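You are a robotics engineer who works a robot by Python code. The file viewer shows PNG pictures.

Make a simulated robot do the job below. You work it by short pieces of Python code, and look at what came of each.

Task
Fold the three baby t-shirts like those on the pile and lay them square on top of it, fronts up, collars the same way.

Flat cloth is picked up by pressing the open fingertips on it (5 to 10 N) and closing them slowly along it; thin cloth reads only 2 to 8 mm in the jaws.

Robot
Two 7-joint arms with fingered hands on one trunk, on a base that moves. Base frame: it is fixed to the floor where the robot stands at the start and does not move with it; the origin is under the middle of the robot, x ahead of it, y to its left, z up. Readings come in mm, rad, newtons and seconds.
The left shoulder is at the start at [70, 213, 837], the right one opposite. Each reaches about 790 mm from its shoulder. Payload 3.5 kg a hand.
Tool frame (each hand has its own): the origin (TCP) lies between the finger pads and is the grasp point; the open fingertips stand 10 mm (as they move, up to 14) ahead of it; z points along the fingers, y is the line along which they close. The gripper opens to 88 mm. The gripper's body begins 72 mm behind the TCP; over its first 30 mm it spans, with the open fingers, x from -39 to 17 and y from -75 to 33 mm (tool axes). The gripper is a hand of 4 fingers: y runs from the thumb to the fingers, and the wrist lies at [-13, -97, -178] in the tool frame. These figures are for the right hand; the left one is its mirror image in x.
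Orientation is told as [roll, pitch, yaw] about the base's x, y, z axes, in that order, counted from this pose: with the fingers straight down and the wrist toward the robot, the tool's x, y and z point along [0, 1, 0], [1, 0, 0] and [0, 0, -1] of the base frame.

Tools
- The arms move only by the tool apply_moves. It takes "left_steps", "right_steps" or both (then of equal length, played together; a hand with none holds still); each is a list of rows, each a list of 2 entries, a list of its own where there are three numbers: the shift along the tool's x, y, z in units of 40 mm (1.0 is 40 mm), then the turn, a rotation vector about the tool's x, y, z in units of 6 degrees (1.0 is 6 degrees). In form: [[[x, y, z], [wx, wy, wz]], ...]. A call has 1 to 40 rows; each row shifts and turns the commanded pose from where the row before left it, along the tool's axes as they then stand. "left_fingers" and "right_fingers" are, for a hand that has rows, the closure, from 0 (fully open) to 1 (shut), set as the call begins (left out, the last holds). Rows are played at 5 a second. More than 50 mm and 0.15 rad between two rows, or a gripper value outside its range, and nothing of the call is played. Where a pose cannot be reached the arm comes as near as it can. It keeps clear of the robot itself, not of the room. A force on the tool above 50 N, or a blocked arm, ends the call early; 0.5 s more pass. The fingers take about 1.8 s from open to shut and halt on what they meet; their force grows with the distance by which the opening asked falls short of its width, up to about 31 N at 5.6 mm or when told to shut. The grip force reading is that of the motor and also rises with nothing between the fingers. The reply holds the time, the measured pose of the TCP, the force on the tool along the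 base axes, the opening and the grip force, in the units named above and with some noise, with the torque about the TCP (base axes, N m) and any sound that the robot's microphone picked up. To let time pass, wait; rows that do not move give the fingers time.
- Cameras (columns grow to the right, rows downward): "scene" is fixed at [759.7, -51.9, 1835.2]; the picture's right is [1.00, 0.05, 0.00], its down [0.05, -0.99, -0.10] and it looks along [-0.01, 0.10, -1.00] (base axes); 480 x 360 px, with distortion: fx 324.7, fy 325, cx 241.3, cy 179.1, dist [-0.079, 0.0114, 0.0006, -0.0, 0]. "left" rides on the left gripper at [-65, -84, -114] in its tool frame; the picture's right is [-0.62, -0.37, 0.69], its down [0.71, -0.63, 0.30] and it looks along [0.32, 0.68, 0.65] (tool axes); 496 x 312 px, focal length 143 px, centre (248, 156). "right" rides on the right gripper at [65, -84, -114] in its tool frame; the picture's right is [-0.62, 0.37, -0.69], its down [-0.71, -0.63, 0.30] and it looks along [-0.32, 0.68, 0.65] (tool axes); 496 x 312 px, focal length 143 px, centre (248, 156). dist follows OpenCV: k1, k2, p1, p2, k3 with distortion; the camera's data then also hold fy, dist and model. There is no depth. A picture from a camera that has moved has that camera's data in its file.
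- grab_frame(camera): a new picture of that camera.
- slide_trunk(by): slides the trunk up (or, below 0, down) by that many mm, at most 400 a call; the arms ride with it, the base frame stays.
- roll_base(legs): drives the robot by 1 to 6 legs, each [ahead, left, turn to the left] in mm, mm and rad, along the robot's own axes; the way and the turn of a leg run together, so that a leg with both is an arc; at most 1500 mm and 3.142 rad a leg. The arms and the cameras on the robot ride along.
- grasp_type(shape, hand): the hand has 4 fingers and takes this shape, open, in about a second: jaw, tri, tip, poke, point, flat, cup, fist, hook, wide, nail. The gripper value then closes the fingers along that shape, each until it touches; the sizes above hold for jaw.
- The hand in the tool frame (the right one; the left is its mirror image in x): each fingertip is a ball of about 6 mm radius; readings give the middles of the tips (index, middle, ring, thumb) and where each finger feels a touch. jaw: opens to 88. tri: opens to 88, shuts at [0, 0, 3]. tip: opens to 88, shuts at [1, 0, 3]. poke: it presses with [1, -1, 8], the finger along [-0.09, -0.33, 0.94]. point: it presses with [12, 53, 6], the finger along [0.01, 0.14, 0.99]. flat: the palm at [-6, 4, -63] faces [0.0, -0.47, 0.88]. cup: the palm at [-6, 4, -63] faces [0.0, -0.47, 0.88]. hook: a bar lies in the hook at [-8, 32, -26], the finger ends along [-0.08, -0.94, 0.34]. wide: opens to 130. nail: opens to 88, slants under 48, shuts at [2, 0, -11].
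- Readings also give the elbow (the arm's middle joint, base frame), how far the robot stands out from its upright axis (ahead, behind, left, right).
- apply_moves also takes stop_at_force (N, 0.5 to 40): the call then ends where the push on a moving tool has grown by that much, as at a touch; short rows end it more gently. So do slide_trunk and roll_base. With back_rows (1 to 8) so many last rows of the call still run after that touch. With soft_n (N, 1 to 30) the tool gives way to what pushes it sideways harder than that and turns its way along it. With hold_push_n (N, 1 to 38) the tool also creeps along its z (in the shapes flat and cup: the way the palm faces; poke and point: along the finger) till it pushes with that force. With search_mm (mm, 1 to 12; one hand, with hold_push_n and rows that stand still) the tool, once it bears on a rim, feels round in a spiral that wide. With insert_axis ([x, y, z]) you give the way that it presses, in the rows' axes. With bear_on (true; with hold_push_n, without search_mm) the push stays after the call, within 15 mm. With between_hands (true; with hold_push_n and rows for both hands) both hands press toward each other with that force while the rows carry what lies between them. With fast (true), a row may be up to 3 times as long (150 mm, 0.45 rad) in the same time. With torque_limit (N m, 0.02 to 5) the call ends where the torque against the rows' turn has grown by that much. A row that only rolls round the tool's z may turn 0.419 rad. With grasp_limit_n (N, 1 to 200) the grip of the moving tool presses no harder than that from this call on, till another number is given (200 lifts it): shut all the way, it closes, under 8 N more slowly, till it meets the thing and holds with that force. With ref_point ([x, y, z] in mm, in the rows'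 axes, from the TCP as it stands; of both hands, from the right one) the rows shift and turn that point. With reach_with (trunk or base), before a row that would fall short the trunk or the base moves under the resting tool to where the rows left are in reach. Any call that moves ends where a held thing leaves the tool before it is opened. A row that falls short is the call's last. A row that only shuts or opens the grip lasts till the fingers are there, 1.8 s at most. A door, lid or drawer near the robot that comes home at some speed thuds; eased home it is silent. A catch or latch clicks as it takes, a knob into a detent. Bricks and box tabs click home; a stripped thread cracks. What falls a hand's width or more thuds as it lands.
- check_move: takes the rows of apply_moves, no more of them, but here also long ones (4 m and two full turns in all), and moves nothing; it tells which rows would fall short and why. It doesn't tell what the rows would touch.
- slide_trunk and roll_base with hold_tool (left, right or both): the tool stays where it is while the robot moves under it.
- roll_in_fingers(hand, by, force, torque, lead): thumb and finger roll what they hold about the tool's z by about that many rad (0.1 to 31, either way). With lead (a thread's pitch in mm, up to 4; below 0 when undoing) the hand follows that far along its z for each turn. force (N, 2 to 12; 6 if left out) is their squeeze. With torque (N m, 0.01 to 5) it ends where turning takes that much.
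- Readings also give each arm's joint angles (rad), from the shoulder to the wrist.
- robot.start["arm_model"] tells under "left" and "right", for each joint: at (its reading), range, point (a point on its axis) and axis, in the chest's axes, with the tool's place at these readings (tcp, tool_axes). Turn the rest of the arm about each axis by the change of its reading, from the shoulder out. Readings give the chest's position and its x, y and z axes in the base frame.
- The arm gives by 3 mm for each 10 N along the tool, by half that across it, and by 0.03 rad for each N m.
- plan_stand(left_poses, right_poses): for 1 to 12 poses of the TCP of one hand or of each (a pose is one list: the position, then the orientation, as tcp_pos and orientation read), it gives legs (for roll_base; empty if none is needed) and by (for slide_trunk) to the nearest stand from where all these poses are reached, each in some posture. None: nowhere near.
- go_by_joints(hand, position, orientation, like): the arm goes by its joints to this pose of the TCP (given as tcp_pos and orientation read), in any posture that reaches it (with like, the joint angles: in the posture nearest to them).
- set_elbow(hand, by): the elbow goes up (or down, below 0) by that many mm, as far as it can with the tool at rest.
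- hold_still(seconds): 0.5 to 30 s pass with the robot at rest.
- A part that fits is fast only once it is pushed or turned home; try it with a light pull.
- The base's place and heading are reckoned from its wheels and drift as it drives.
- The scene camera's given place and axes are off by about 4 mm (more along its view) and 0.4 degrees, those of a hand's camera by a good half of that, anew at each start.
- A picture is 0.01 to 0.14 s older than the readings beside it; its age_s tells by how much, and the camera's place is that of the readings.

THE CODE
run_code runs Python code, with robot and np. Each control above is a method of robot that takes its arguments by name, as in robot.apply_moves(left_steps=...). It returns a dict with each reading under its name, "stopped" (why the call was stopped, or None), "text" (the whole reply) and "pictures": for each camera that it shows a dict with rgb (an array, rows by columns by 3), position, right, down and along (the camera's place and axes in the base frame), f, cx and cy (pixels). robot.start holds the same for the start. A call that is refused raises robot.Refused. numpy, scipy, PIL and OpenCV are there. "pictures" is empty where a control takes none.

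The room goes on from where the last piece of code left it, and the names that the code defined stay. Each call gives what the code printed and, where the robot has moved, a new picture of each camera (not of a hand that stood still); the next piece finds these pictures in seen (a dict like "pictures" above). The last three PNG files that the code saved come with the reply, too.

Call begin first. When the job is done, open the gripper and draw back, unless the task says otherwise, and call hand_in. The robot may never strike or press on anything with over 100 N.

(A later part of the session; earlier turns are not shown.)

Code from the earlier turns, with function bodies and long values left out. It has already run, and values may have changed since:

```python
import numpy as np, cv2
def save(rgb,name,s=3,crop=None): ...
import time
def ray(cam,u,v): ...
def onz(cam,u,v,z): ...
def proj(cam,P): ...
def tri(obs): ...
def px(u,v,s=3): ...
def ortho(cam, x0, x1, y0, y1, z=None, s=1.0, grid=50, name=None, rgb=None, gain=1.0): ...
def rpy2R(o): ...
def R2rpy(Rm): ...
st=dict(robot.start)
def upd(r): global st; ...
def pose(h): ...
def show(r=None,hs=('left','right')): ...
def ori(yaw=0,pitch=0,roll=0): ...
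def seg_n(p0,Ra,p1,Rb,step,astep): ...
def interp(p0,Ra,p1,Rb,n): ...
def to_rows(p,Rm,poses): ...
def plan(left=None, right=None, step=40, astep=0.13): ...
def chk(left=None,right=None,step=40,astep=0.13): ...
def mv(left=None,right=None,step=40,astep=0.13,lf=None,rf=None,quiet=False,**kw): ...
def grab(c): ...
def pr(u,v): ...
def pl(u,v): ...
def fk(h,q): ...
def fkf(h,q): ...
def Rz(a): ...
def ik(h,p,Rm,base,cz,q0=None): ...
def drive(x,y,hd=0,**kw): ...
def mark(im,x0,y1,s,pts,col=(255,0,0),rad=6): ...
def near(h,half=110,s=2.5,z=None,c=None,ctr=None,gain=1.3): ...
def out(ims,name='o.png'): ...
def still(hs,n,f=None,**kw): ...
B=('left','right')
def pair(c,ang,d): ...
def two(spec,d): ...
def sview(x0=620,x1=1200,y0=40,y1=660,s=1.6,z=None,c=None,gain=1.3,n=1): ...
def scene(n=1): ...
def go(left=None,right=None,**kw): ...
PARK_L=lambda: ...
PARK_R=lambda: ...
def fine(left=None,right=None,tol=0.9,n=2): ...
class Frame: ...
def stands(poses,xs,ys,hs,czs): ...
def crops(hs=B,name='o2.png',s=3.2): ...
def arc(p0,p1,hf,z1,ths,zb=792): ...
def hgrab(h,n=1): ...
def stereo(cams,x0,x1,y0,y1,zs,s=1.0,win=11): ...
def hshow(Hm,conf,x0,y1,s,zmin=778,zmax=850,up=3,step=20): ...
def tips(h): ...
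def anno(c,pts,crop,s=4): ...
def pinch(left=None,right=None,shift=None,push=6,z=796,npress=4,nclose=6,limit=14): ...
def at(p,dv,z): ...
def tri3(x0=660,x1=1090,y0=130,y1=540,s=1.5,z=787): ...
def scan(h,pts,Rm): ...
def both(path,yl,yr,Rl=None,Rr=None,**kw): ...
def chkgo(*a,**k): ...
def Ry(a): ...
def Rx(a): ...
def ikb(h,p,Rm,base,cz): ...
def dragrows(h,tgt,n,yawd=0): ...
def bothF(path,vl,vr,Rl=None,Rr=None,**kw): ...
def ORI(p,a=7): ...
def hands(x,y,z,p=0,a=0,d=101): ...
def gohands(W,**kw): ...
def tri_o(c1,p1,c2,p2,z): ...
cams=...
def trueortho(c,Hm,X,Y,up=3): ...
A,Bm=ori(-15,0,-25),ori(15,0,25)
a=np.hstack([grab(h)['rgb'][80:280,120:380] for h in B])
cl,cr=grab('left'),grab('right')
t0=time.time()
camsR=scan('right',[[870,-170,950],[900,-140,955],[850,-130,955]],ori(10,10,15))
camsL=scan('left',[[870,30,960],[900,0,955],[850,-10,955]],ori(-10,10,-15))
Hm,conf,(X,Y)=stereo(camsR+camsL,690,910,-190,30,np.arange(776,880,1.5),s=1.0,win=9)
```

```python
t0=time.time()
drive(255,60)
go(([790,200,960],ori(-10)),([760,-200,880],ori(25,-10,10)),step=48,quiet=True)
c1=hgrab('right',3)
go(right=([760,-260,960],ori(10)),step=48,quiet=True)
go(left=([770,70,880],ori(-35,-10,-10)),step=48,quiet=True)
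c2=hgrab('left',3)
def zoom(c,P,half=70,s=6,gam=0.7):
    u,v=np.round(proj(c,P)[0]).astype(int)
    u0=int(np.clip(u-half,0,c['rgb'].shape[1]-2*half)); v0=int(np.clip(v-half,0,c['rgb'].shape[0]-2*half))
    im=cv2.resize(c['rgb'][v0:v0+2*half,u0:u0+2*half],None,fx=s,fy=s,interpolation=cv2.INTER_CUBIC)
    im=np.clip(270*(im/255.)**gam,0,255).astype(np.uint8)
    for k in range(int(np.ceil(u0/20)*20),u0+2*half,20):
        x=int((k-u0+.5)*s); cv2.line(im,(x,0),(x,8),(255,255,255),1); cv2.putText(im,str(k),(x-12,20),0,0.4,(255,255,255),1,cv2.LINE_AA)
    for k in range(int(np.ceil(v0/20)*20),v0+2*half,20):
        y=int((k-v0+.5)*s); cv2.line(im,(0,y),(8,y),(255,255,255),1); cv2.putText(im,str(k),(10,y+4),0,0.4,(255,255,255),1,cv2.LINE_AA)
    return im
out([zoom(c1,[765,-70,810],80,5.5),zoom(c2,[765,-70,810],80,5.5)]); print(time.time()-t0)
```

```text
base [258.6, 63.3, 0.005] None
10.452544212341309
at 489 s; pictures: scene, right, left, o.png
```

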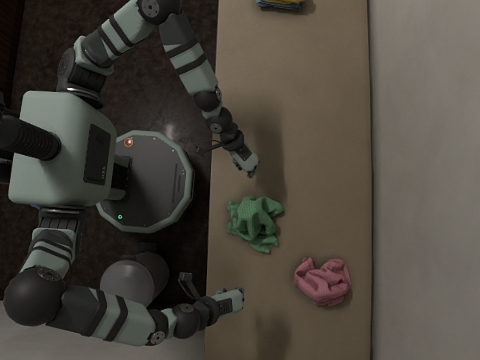

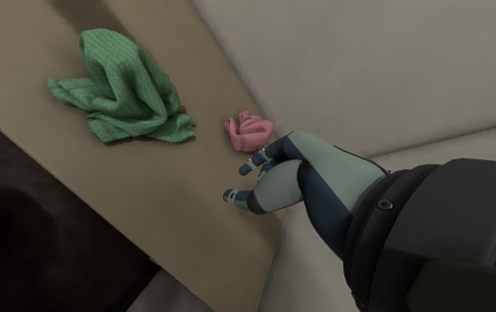

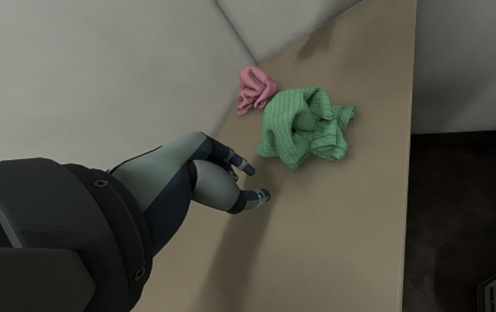

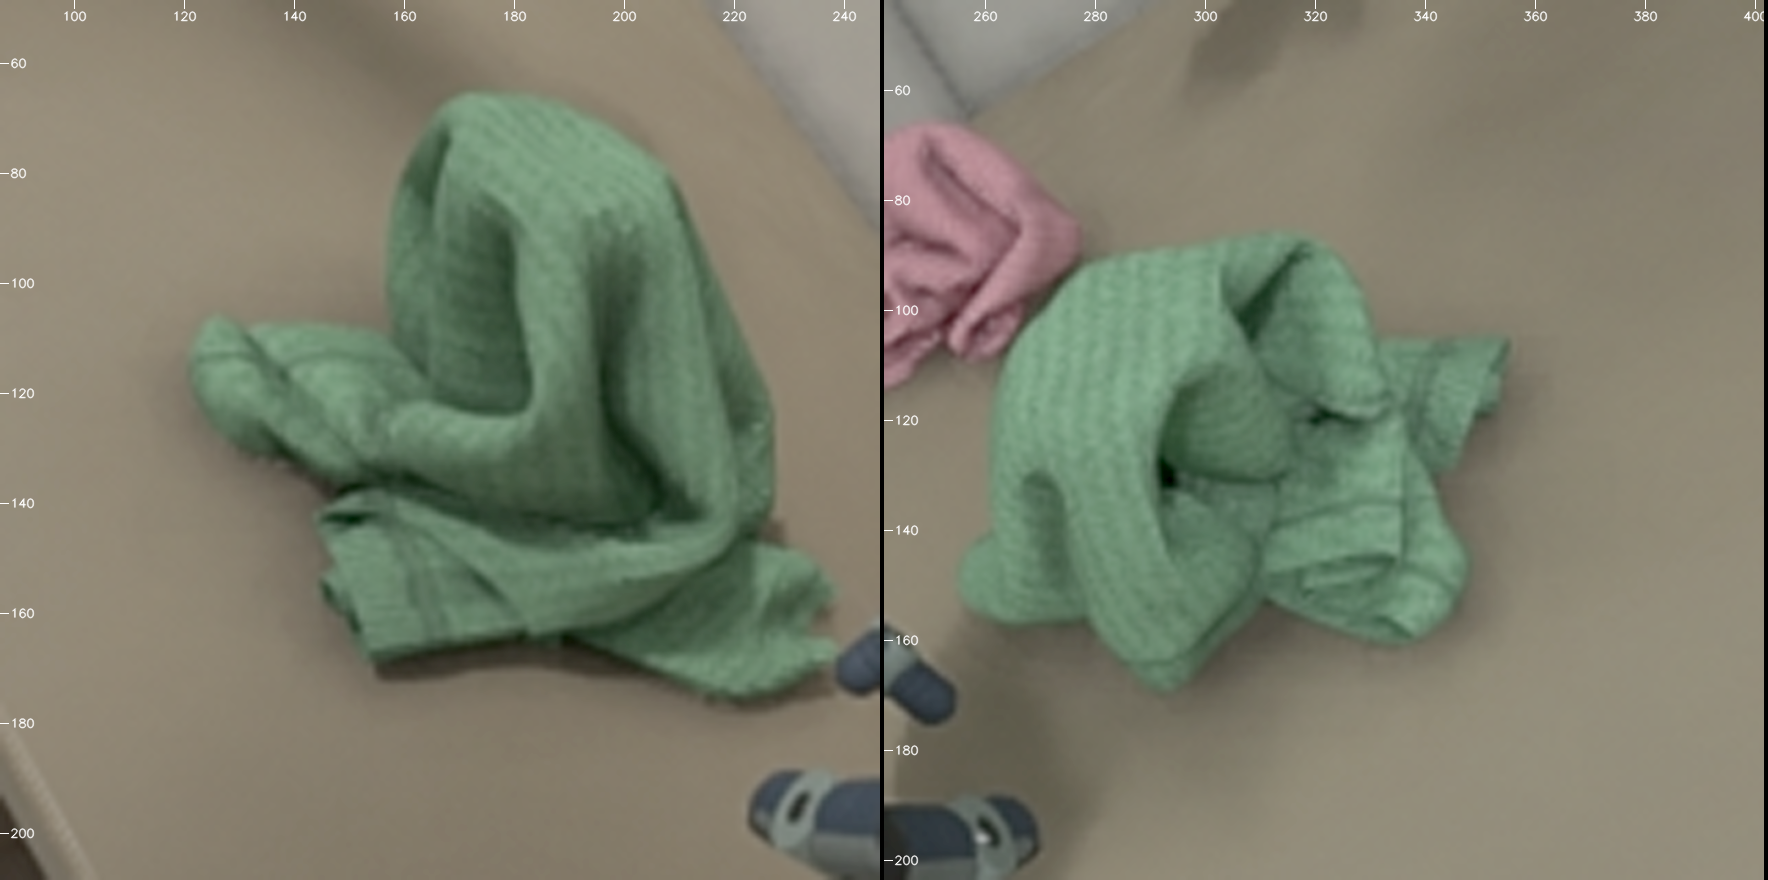

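```python
t0=time.time()
print(tri([(c1,155,168),(c2,355,106)]), tri([(c1,125,107),(c2,338,159)]))
go(([830,260,1000],ori(-10)),([752,-106,840],ori(10,0,10)),rf=0.62,step=48,quiet=True)
out([near('right',s=4,half=60,z=788,gain=1.6)]); print(time.time()-t0)
```

```text
(array([ 733.62499081, -118.23945482,  790.70424988]), [0.6, 0.6]) (array([733.98288095, -16.22894568, 795.16348767]), [0.5, 0.5])
6.498098611831665
at 491 s; pictures: scene, right, left, o.png
```

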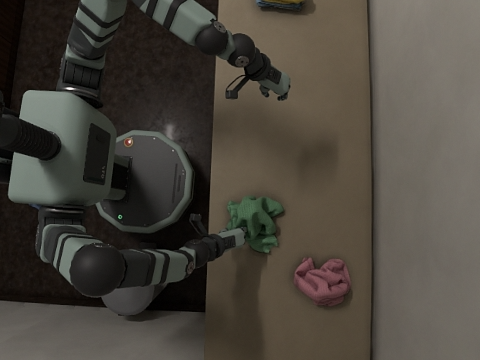

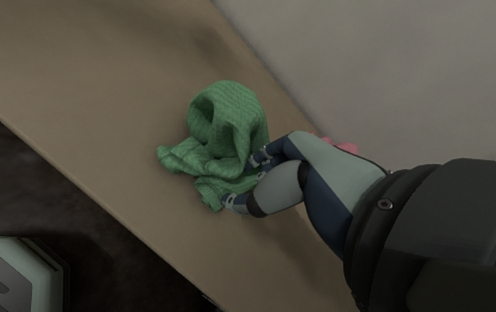

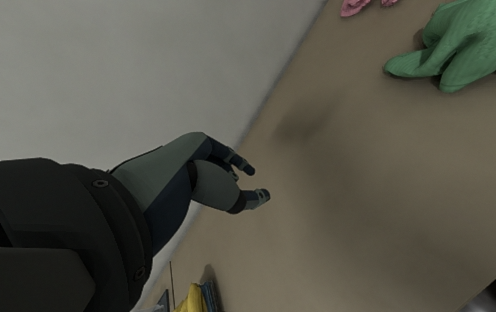

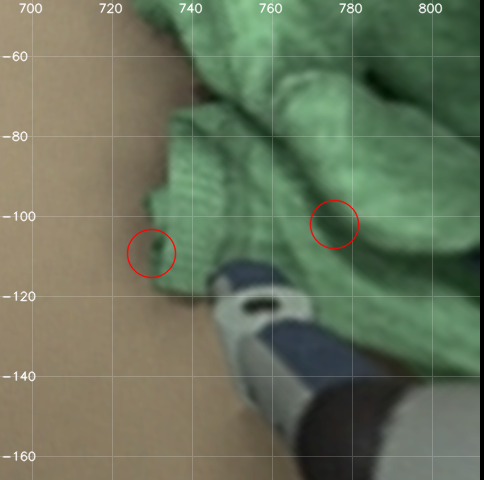

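```python
t0=time.time()
still(('right',),2,f=0.7)
pinch(right=([751,-110],ori(5,0,5)),z=799,push=6,limit=18)
go(right=([755,-105,860],None),step=20,quiet=True)
a=grab('right')['rgb']
go(([850,400,1000],ori(-10)),([810,-30,1040],ori(10,-10)),step=35,quiet=True)
upd(robot.slide_trunk(by=200)); show()
save(np.hstack([a[40:300,100:400],grab('right')['rgb'][40:300,100:400]]),'o2.png',2.5); print(time.time()-t0)
```

```text
t 495.5 stopped None base [258.7, 63.3, 0.005] chestz 1052.2
  right [751.6, -109.9, 794.2] [ 4.8 -0.2  5.2] F [-1.4, 0.2, 4.6] w 25.5 g 0.0
t 497.2 stopped None base [258.7, 63.3, 0.005] chestz 1052.1
  right [752.3, -110.1, 794.2] [ 4.9 -0.3  5.1] F [0.1, -0.1, 4.1] w 0.0 g 17.9
[[[1.4, 4.3, 4.1], [0.1, -5.1, 3.5]]]
t 504.3 stopped None base [258.7, 63.3, 0.005] chestz 1251.1
  left [850.8, 399.3, 1199.9] [  0.3   0.1 -10.1] F [-0.3, -0.5, 0.3] w 21.4 g 0.0
  right [808.9, -29.7, 1239.4] [ 0.2 -9.9 10. ] F [-0.1, 0.4, -0.2] w 0.0 g 17.6
65.52219724655151
at 504 s; pictures: scene, right, left, o2.png
```

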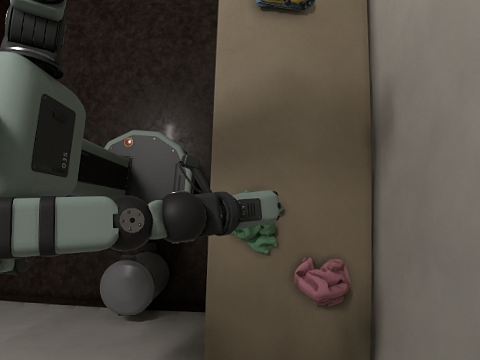

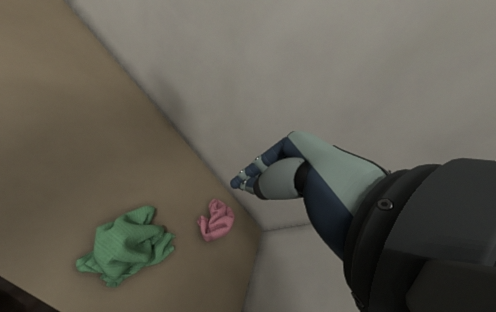

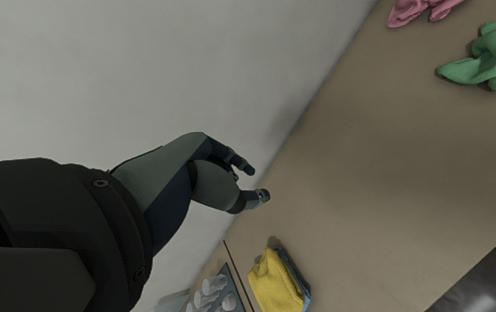

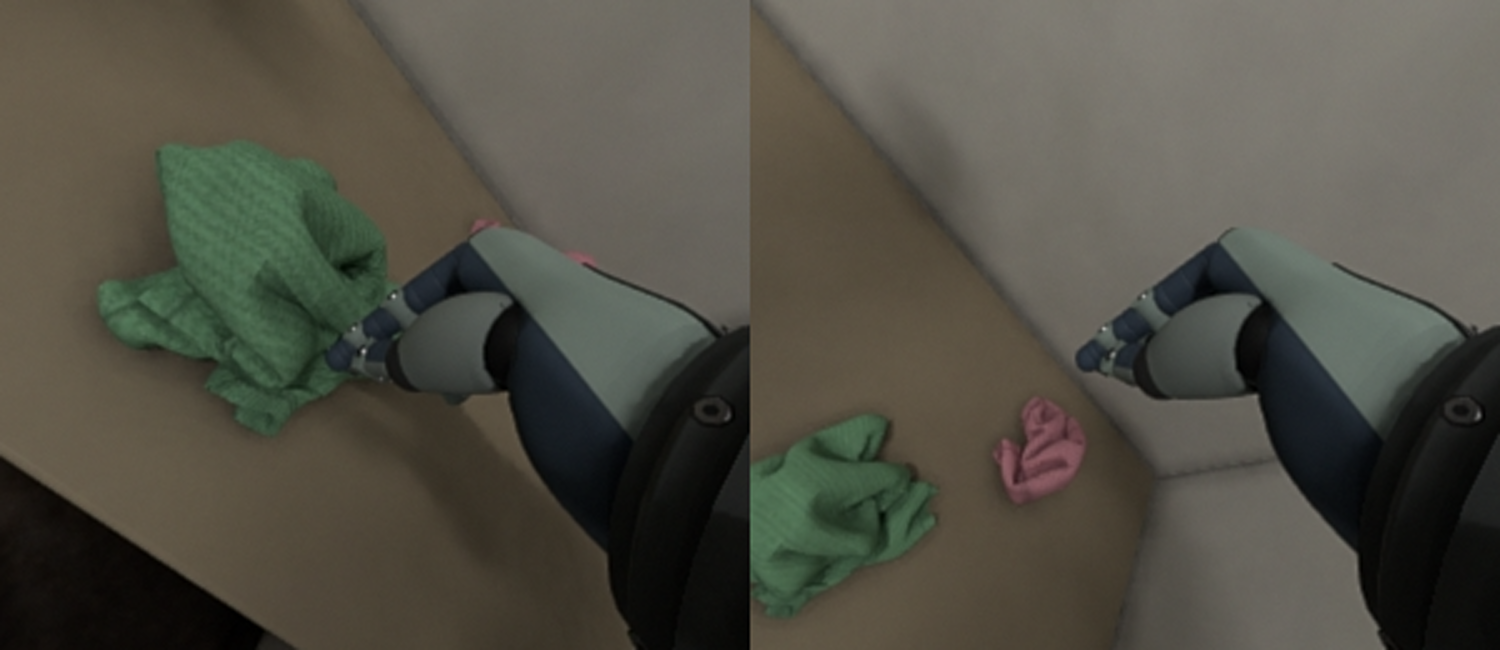

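```python
t0=time.time()
go(right=([790,-90,1150],ori(10,0,0)),rf=0.5,step=48,quiet=True)
upd(robot.slide_trunk(by=-200))
go(right=([765,-125,850],ori(10,0,10)),step=48,quiet=True)
out([near('right',s=5,half=70,z=790,gain=1.6,ctr=[765,-100])]); show(); print(time.time()-t0)
```

```text
t 512.4 stopped None base [258.7, 63.3, 0.005] chestz 1053.4
  left [851.3, 397.3, 1002.9] [  0.3   0.1 -10.1] F [-0.4, 0.2, -0.4] w 21.4 g 0.0
  right [765.3, -122.7, 852.3] [10.1 -0.3  9.9] F [0.0, -0.6, -0.3] w 43.5 g 0.1
13.723040103912354
at 512 s; pictures: scene, right, left, o.png
```

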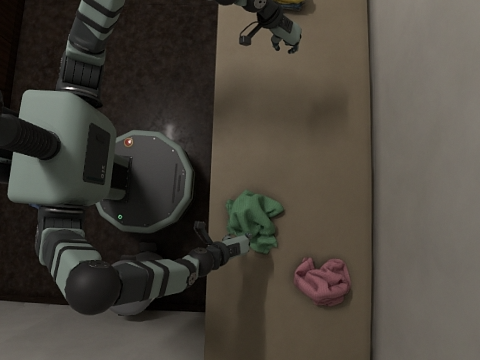

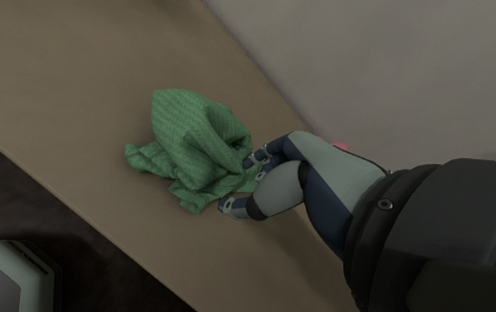

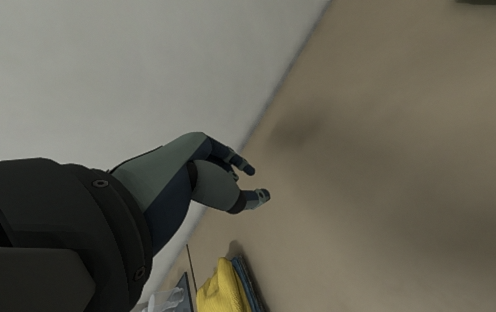

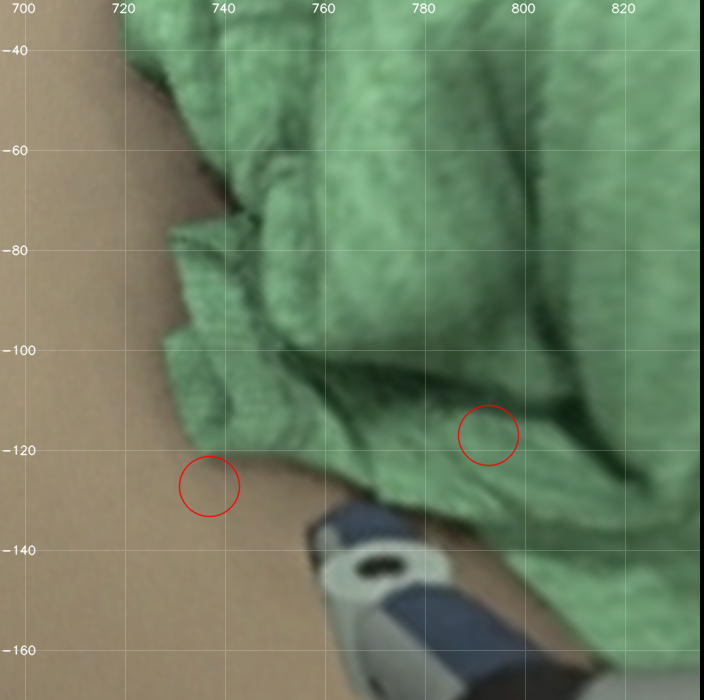

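```python
import inspect
show()
c=scene(3)
save(c['rgb'],'sc.png',3)
```

```text
t 512.4 stopped None base [258.7, 63.3, 0.005] chestz 1053.4
  left [851.3, 397.3, 1002.9] [  0.3   0.1 -10.1] F [-0.4, 0.2, -0.4] w 21.4 g 0.0
  right [765.3, -122.7, 852.3] [10.1 -0.3  9.9] F [0.0, -0.6, -0.3] w 43.5 g 0.1
at 512 s; pictures: sc.png
```

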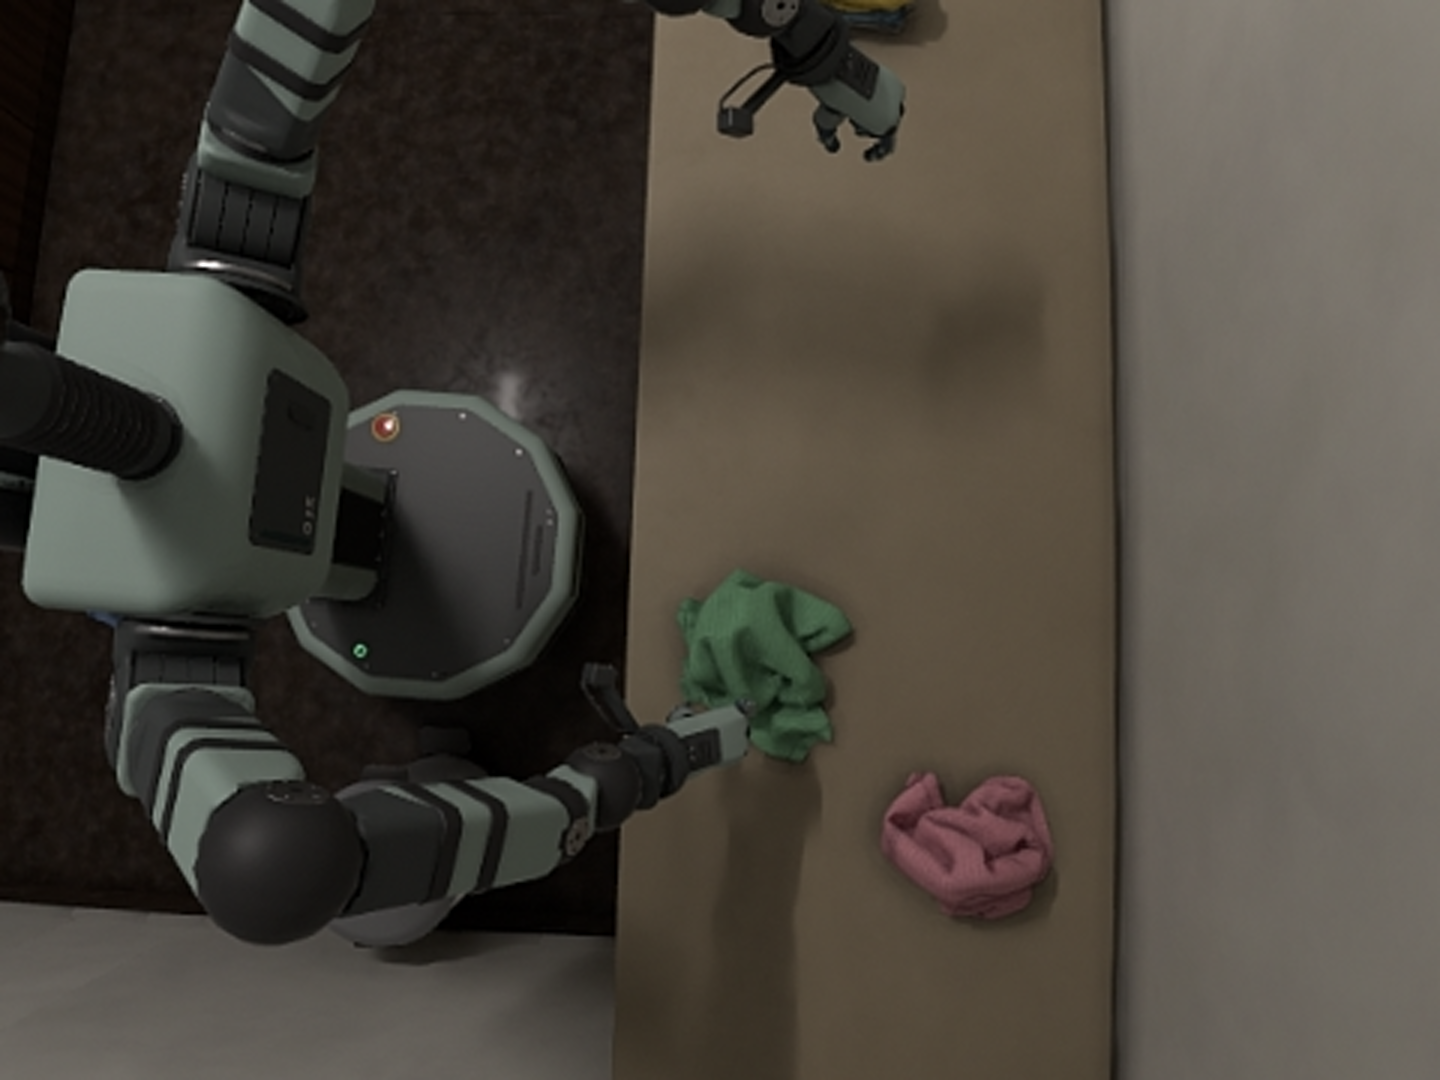

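```python
c=hgrab('right',3)
save(c['rgb'],'r.png',3)
print(c['position'],c['along'])
```

```text
[676.4 -95.2 974.7] [ 0.7128 -0.0819 -0.6966]
at 512 s; pictures: r.png
```

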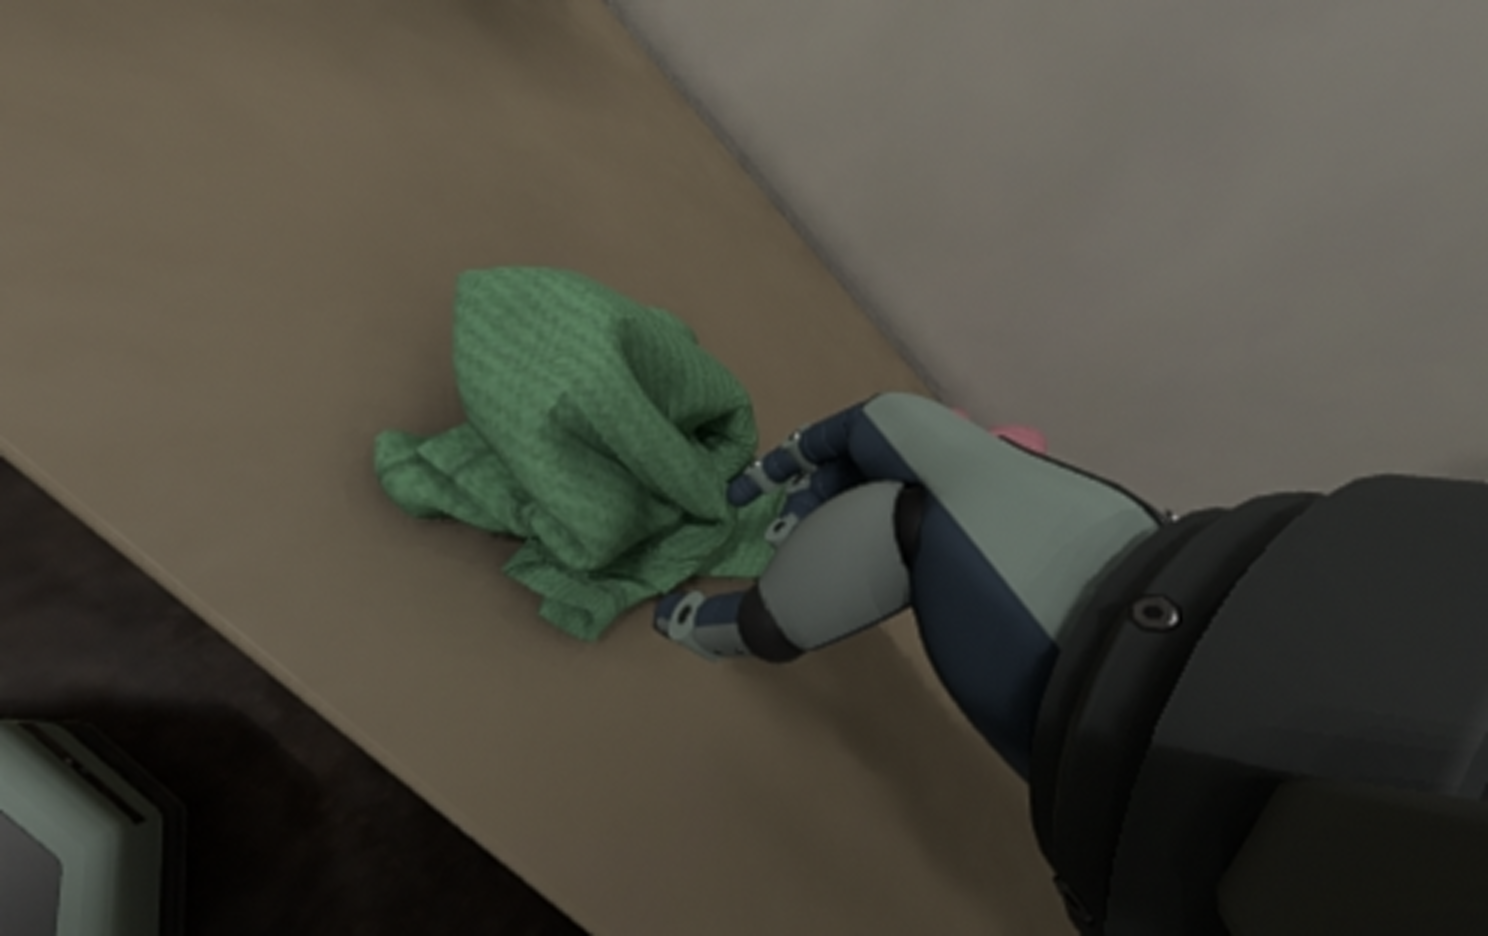

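```python
im=ortho(c,690,900,-200,20,z=790,s=5,grid=20,gain=1.5)
save(im,'o1.png',1)
save(c['rgb'],'r2.png',10,crop=(115,125,265,225))
```

```text
at 512 s; pictures: o1.png, r2.png
```

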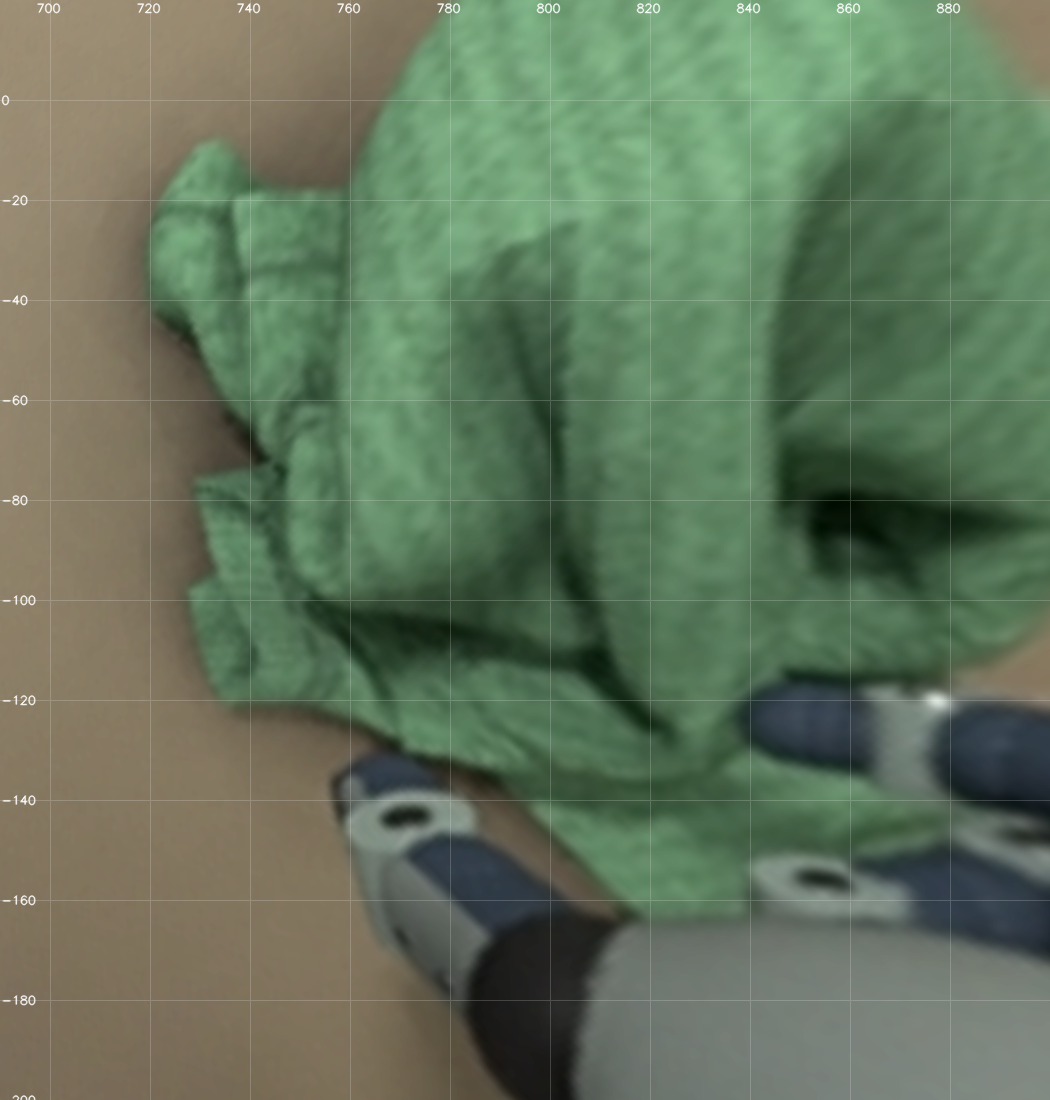

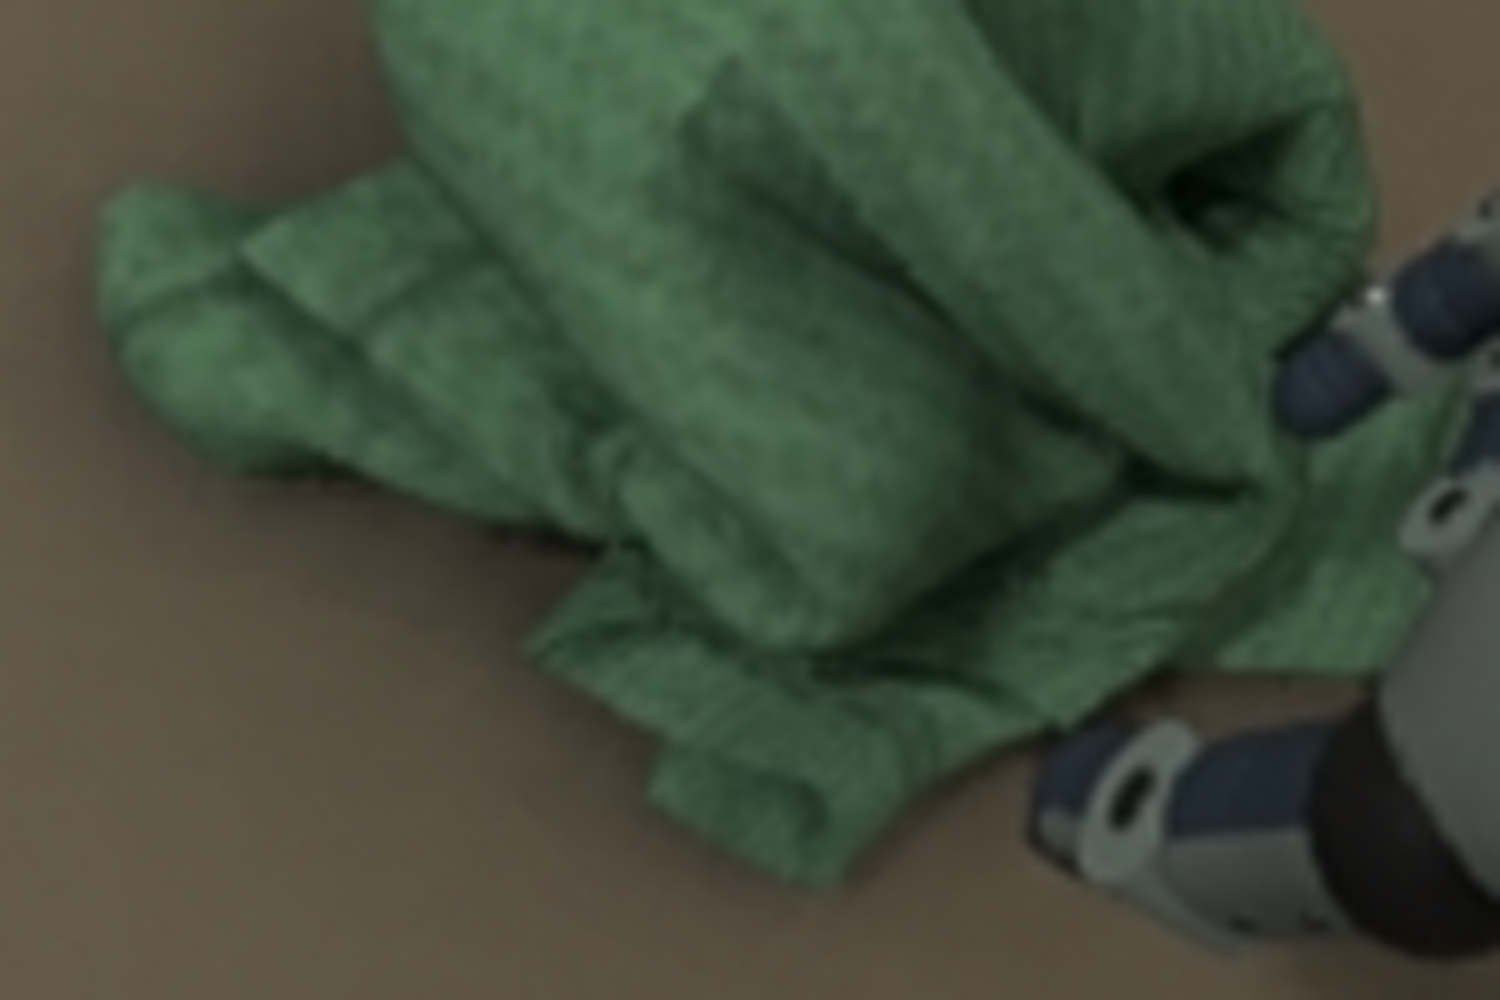

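```python
Rg=ori(70,0,0)
go(right=[((735,-110,860),ori(40,0,5)),((738,-101,825),Rg)],rf=0.55)
im=near('right',half=80,s=5,z=790)
save(im,'n.png',1)
```

```text
t 514.9 stopped None base [258.7, 63.3, 0.005] chestz 1053.1
  right [736.4, -101.9, 824.1] [ 0.1  0.1 70.3] F [-0.3, -0.3, -0.6] w 39.8 g 0.0
  real s 12
at 515 s; pictures: scene, right, n.png
```

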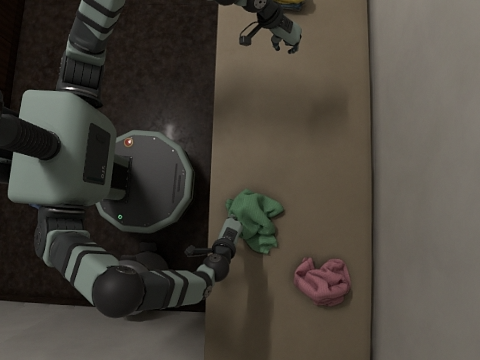

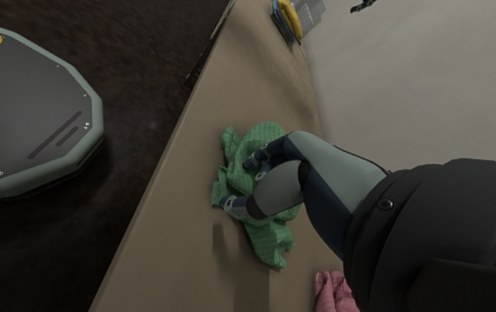

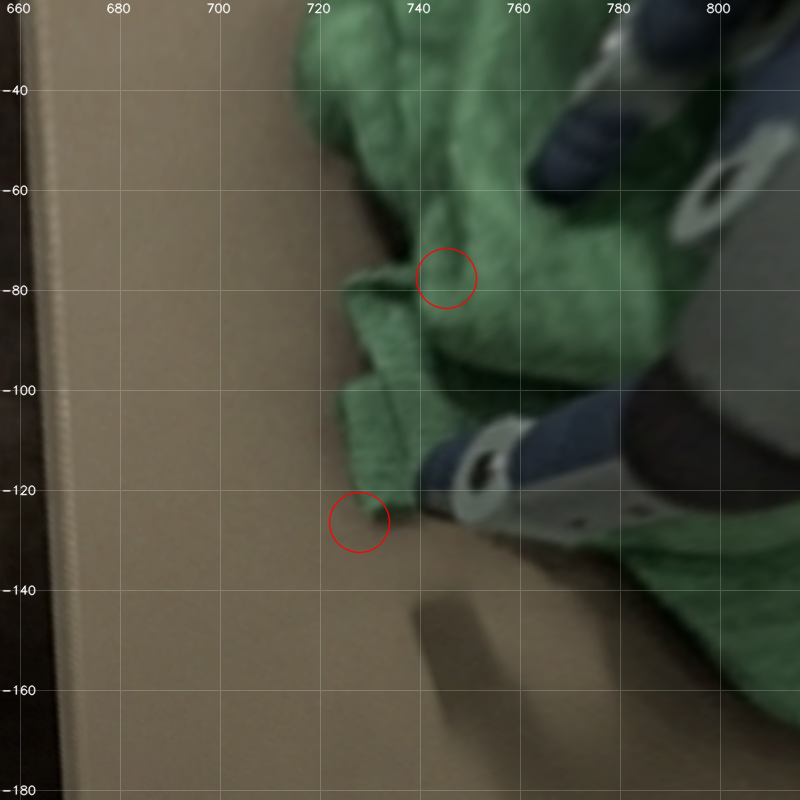

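```python
Rg=ori(92,0,0)
go(right=[((737,-106,818),Rg)],rf=0.62)
pinch(right=((737,-106),Rg),push=7,z=794,npress=5,nclose=7,limit=18)
p,Rm=pose('right')
mv(right=[(p+[0,0,45],Rm)],step=12)
c=hgrab('right',2)
save(c['rgb'],'r.png',5,crop=(150,90,380,290))
```

```text
t 516.1 stopped None base [258.7, 63.3, 0.005] chestz 1053.1
  right [738.3, -105.7, 815.3] [ 0.2 -0.3 91.8] F [-0.1, 0.0, -0.4] w 33.5 g 0.2
  real s 11
t 519.0 stopped None base [258.7, 63.3, 0.005] chestz 1054.2
  right [738.6, -104.2, 798.9] [ 0.1 -0.1 92.2] F [-1.5, -0.3, 6.5] w 32.8 g 0.0
t 521.5 stopped None base [258.7, 63.3, 0.005] chestz 1054.5
  right [737.0, -106.1, 794.4] [ 0.3  0.3 92.2] F [0.3, 0.4, 0.8] w 0.0 g 18.2
[[[4.6, -10.3, -1.5], [-5.7, 4.7, -1.2]]]
t 522.9 stopped None base [258.7, 63.3, 0.005] chestz 1054.6
  right [737.2, -106.7, 839.0] [ 0.2  0.2 92.1] F [0.6, -0.2, -0.3] w 0.0 g 18.2
at 523 s; pictures: scene, right, r.png
```

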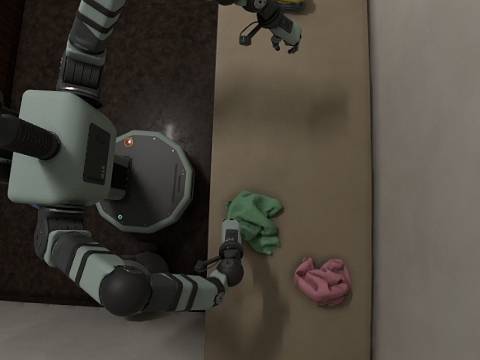

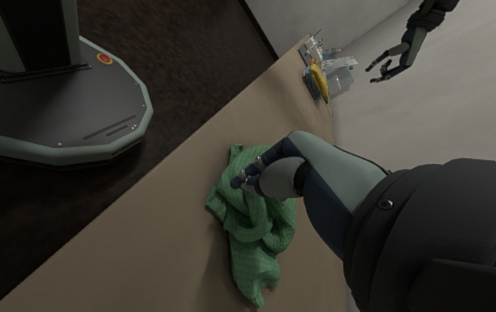

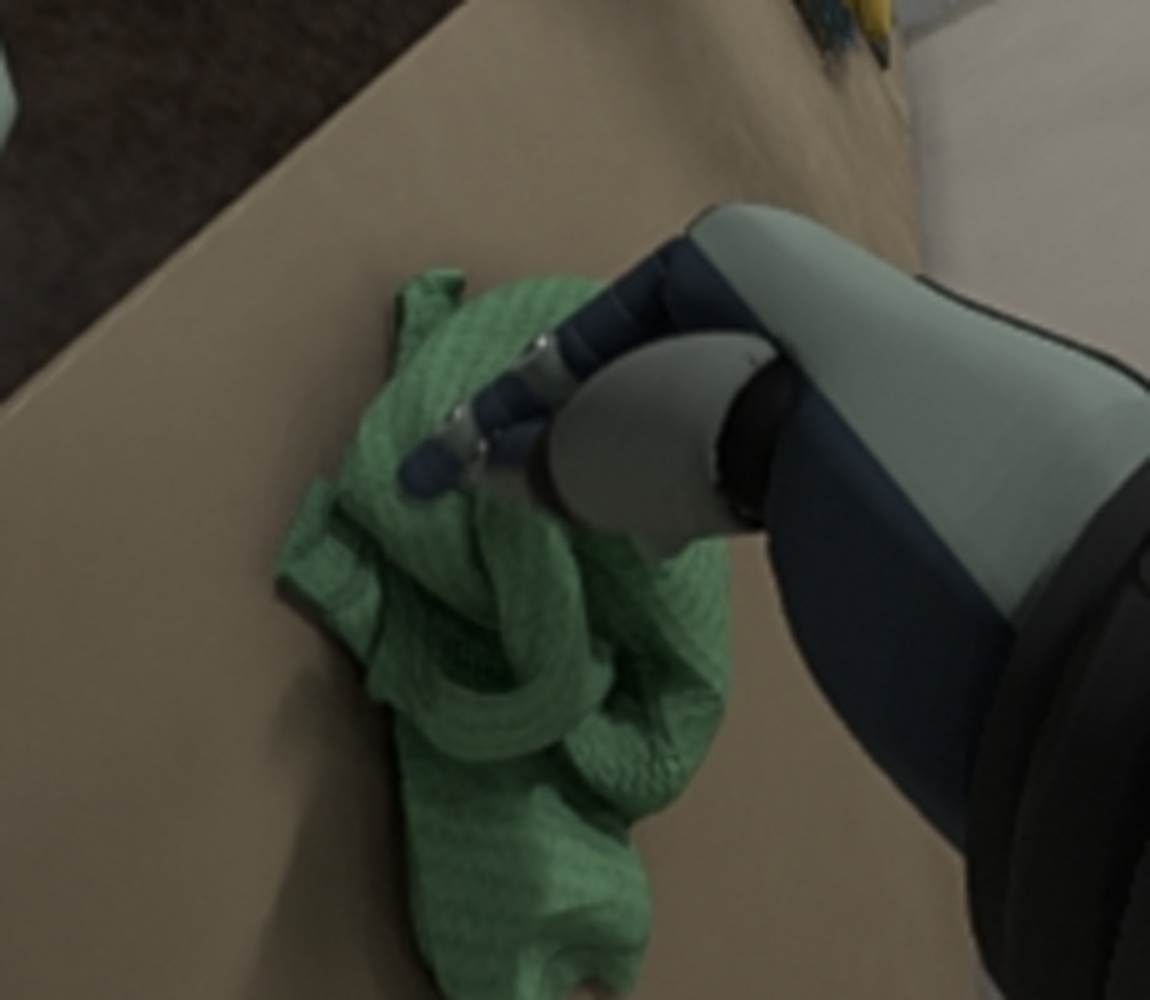

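```python
still(('right',),6,f=0.6)
Rg=ori(10,0,0)
go(right=[((760,-130,870),ori(50,0,0)),((825,-155,850),Rg)])
im=near('right',half=80,s=5,z=788)
save(im,'n.png',1)
print(st['right_fingertips'])
```

```text
t 530.6 stopped None base [258.7, 63.3, 0.005] chestz 1054.6
  right [824.4, -153.6, 851.1] [ 0.1 -0.4  9.9] F [-0.3, -0.3, -0.1] w 35.4 g 0.0
  real s 3
[[0.0, 22.9, 3.3], [-6.9, -2.9, -39.8], [-20.7, -6.0, -46.3], [-0.5, -23.6, 1.9]]
at 531 s; pictures: scene, right, n.png
```

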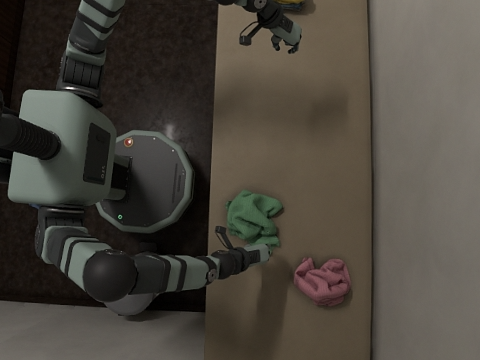

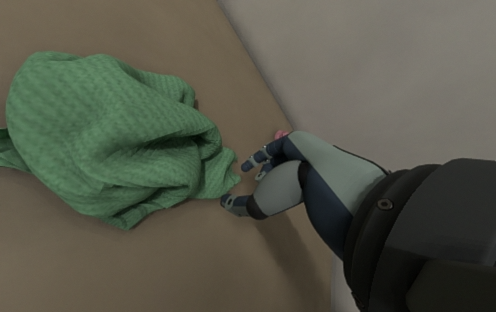

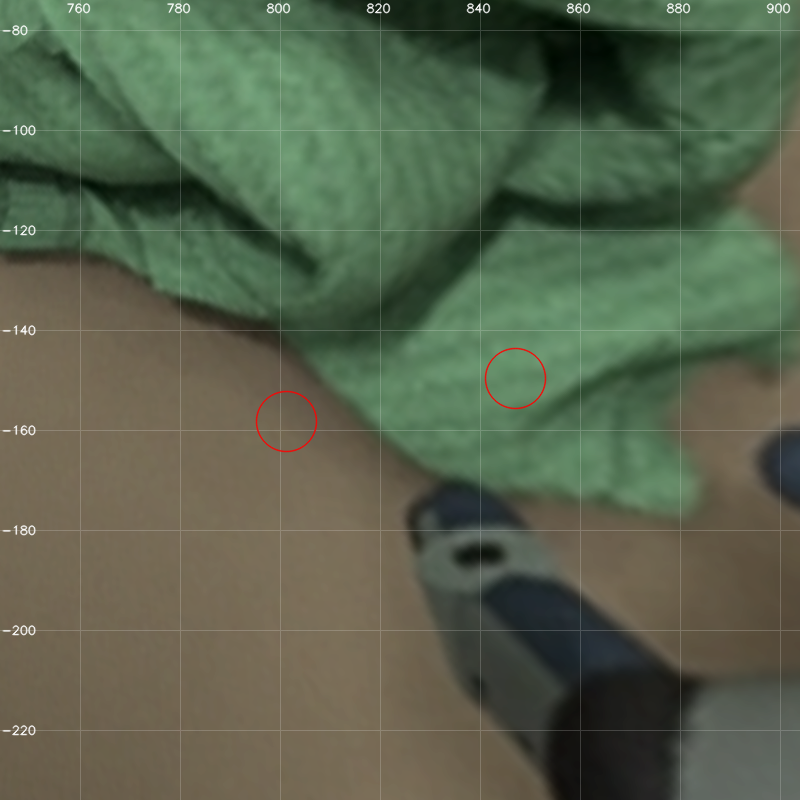

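```python
Rg=ori(10,0,0)
go(right=[((848,-150,830),Rg)],rf=0.63)
pinch(right=((848,-150),Rg),push=7,z=793,npress=5,nclose=7,limit=14)
p,Rm=pose('right')
mv(right=[(p+[0,0,45],Rm)],step=12)
c=hgrab('right',2)
save(c['rgb'],'r.png',5,crop=(100,60,380,290))
```

```text
t 531.4 stopped None base [258.8, 63.3, 0.005] chestz 1054.4
  right [845.9, -150.9, 828.9] [ 0.1  0.3 10. ] F [-0.1, -0.7, -0.9] w 33.6 g 0.1
  real s 1
t 534.5 stopped None base [258.7, 63.3, 0.005] chestz 1053.7
  right [848.3, -150.8, 790.4] [-0.1 -0.2 10.2] F [0.6, 0.0, 3.9] w 22.7 g 3.4
t 536.8 stopped None base [258.7, 63.3, 0.007] chestz 1053.7
  right [849.2, -149.6, 789.6] [-0.3 -0.3 10.1] F [-0.3, 1.7, 5.7] w 8.8 g 13.7
[[[1.0, 7.2, 2.2], [0.2, -6.5, 1.5]]]
t 538.1 stopped None base [258.7, 63.3, 0.005] chestz 1053.9
  right [847.6, -151.7, 832.5] [-0.3 -0.2 10.2] F [0.0, 0.1, 0.3] w 8.7 g 14.1
at 538 s; pictures: scene, right, r.png
```

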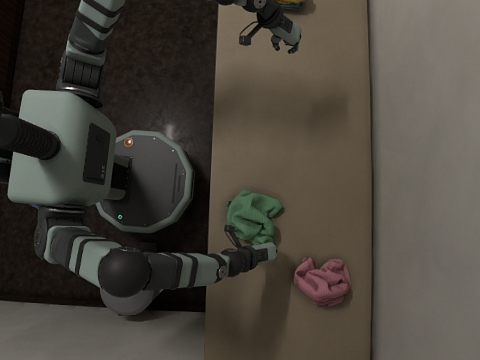

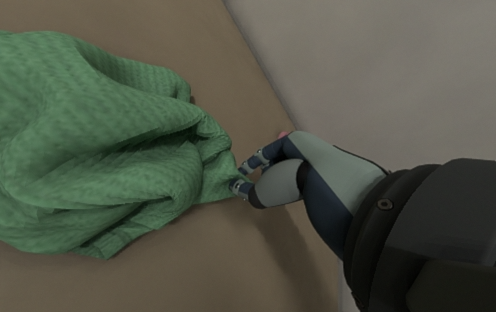

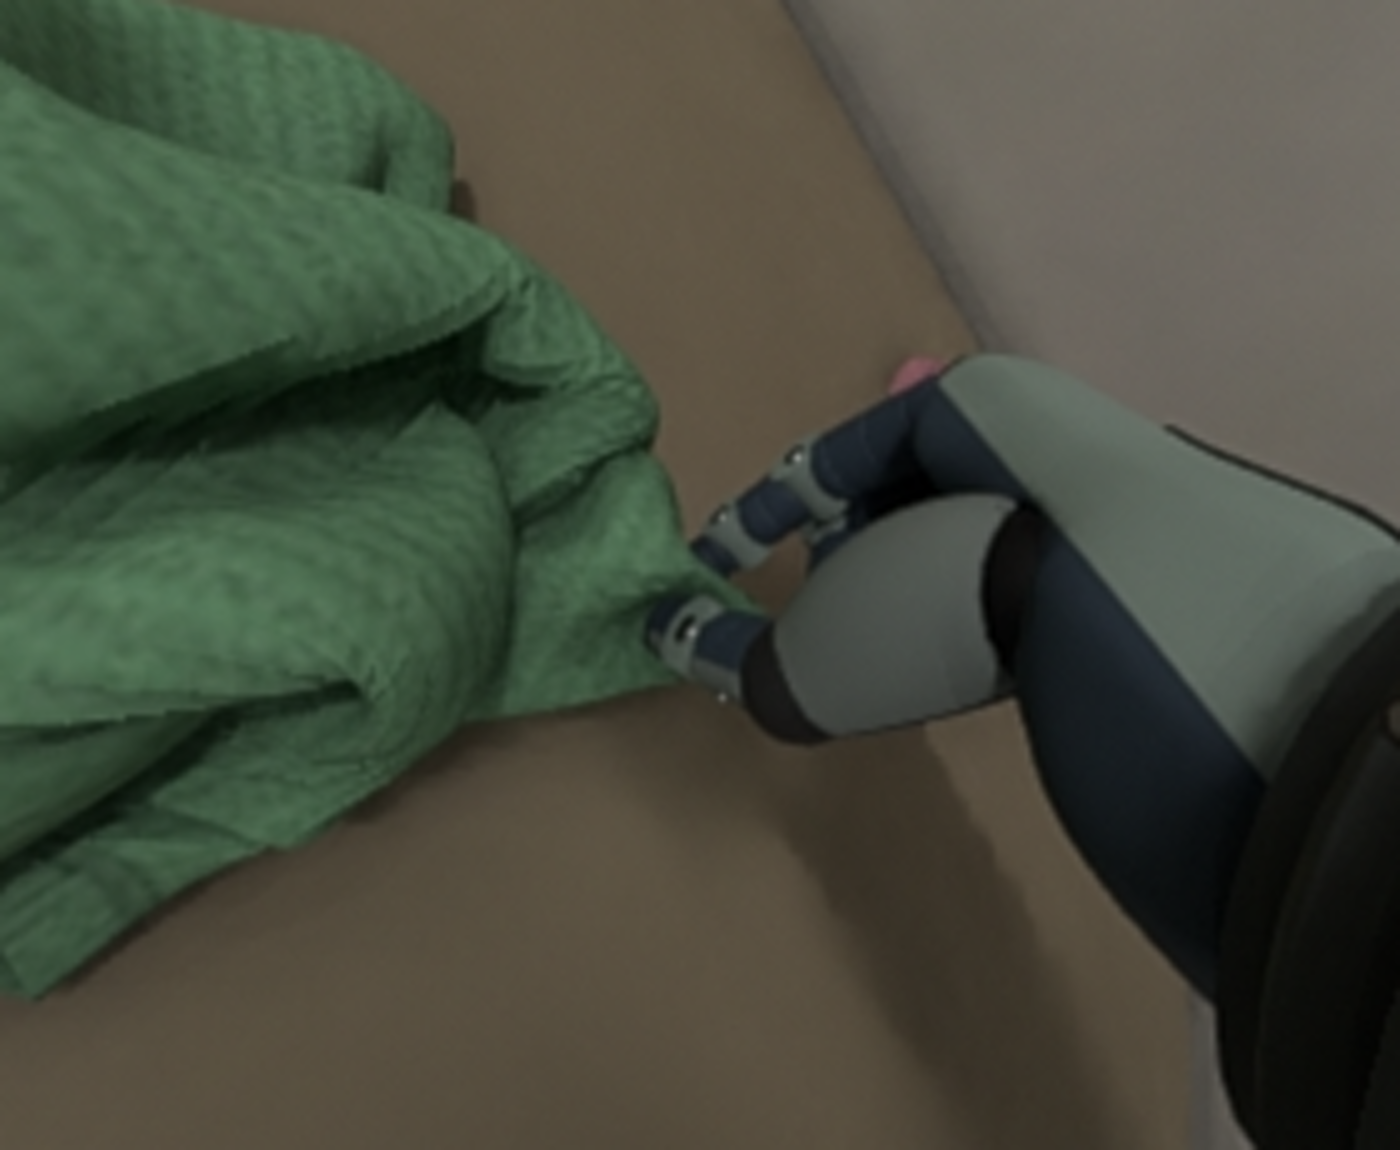

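```python
go(left=[((830,330,1000),ori(-45,0,0)),((800,260,1000),ori(-75,-10,0))],right=[((840,-100,930),ori(15,-5,10)),((835,-60,1040),ori(20,-15,25))],step=30)
upd(robot.slide_trunk(by=200)); show()
a=hgrab('left',2); b=hgrab('right',2)
save(a['rgb'],'l.png',3); save(b['rgb'],'r.png',3)
```

```text
t 540.6 stopped None base [258.7, 63.3, 0.005] chestz 1053.9
  left [800.0, 261.4, 1000.3] [  0.1  -9.9 -74.9] F [0.8, -0.4, -0.2] w 21.4 g 0.1
  right [833.7, -60.1, 1040.9] [ 24.9 -14.9  19.9] F [1.1, -0.7, -0.2] w 7.5 g 14.1
  real s 22
t 543.7 stopped None base [258.7, 63.3, 0.005] chestz 1253.1
  left [801.0, 260.7, 1199.5] [  0.1  -9.9 -74.9] F [0.0, 0.2, 0.2] w 21.4 g 0.0
  right [835.9, -60.6, 1238.6] [ 24.9 -14.9  19.9] F [0.2, -0.2, 0.2] w 5.8 g 13.9
at 544 s; pictures: scene, right, left, l.png, r.png
```

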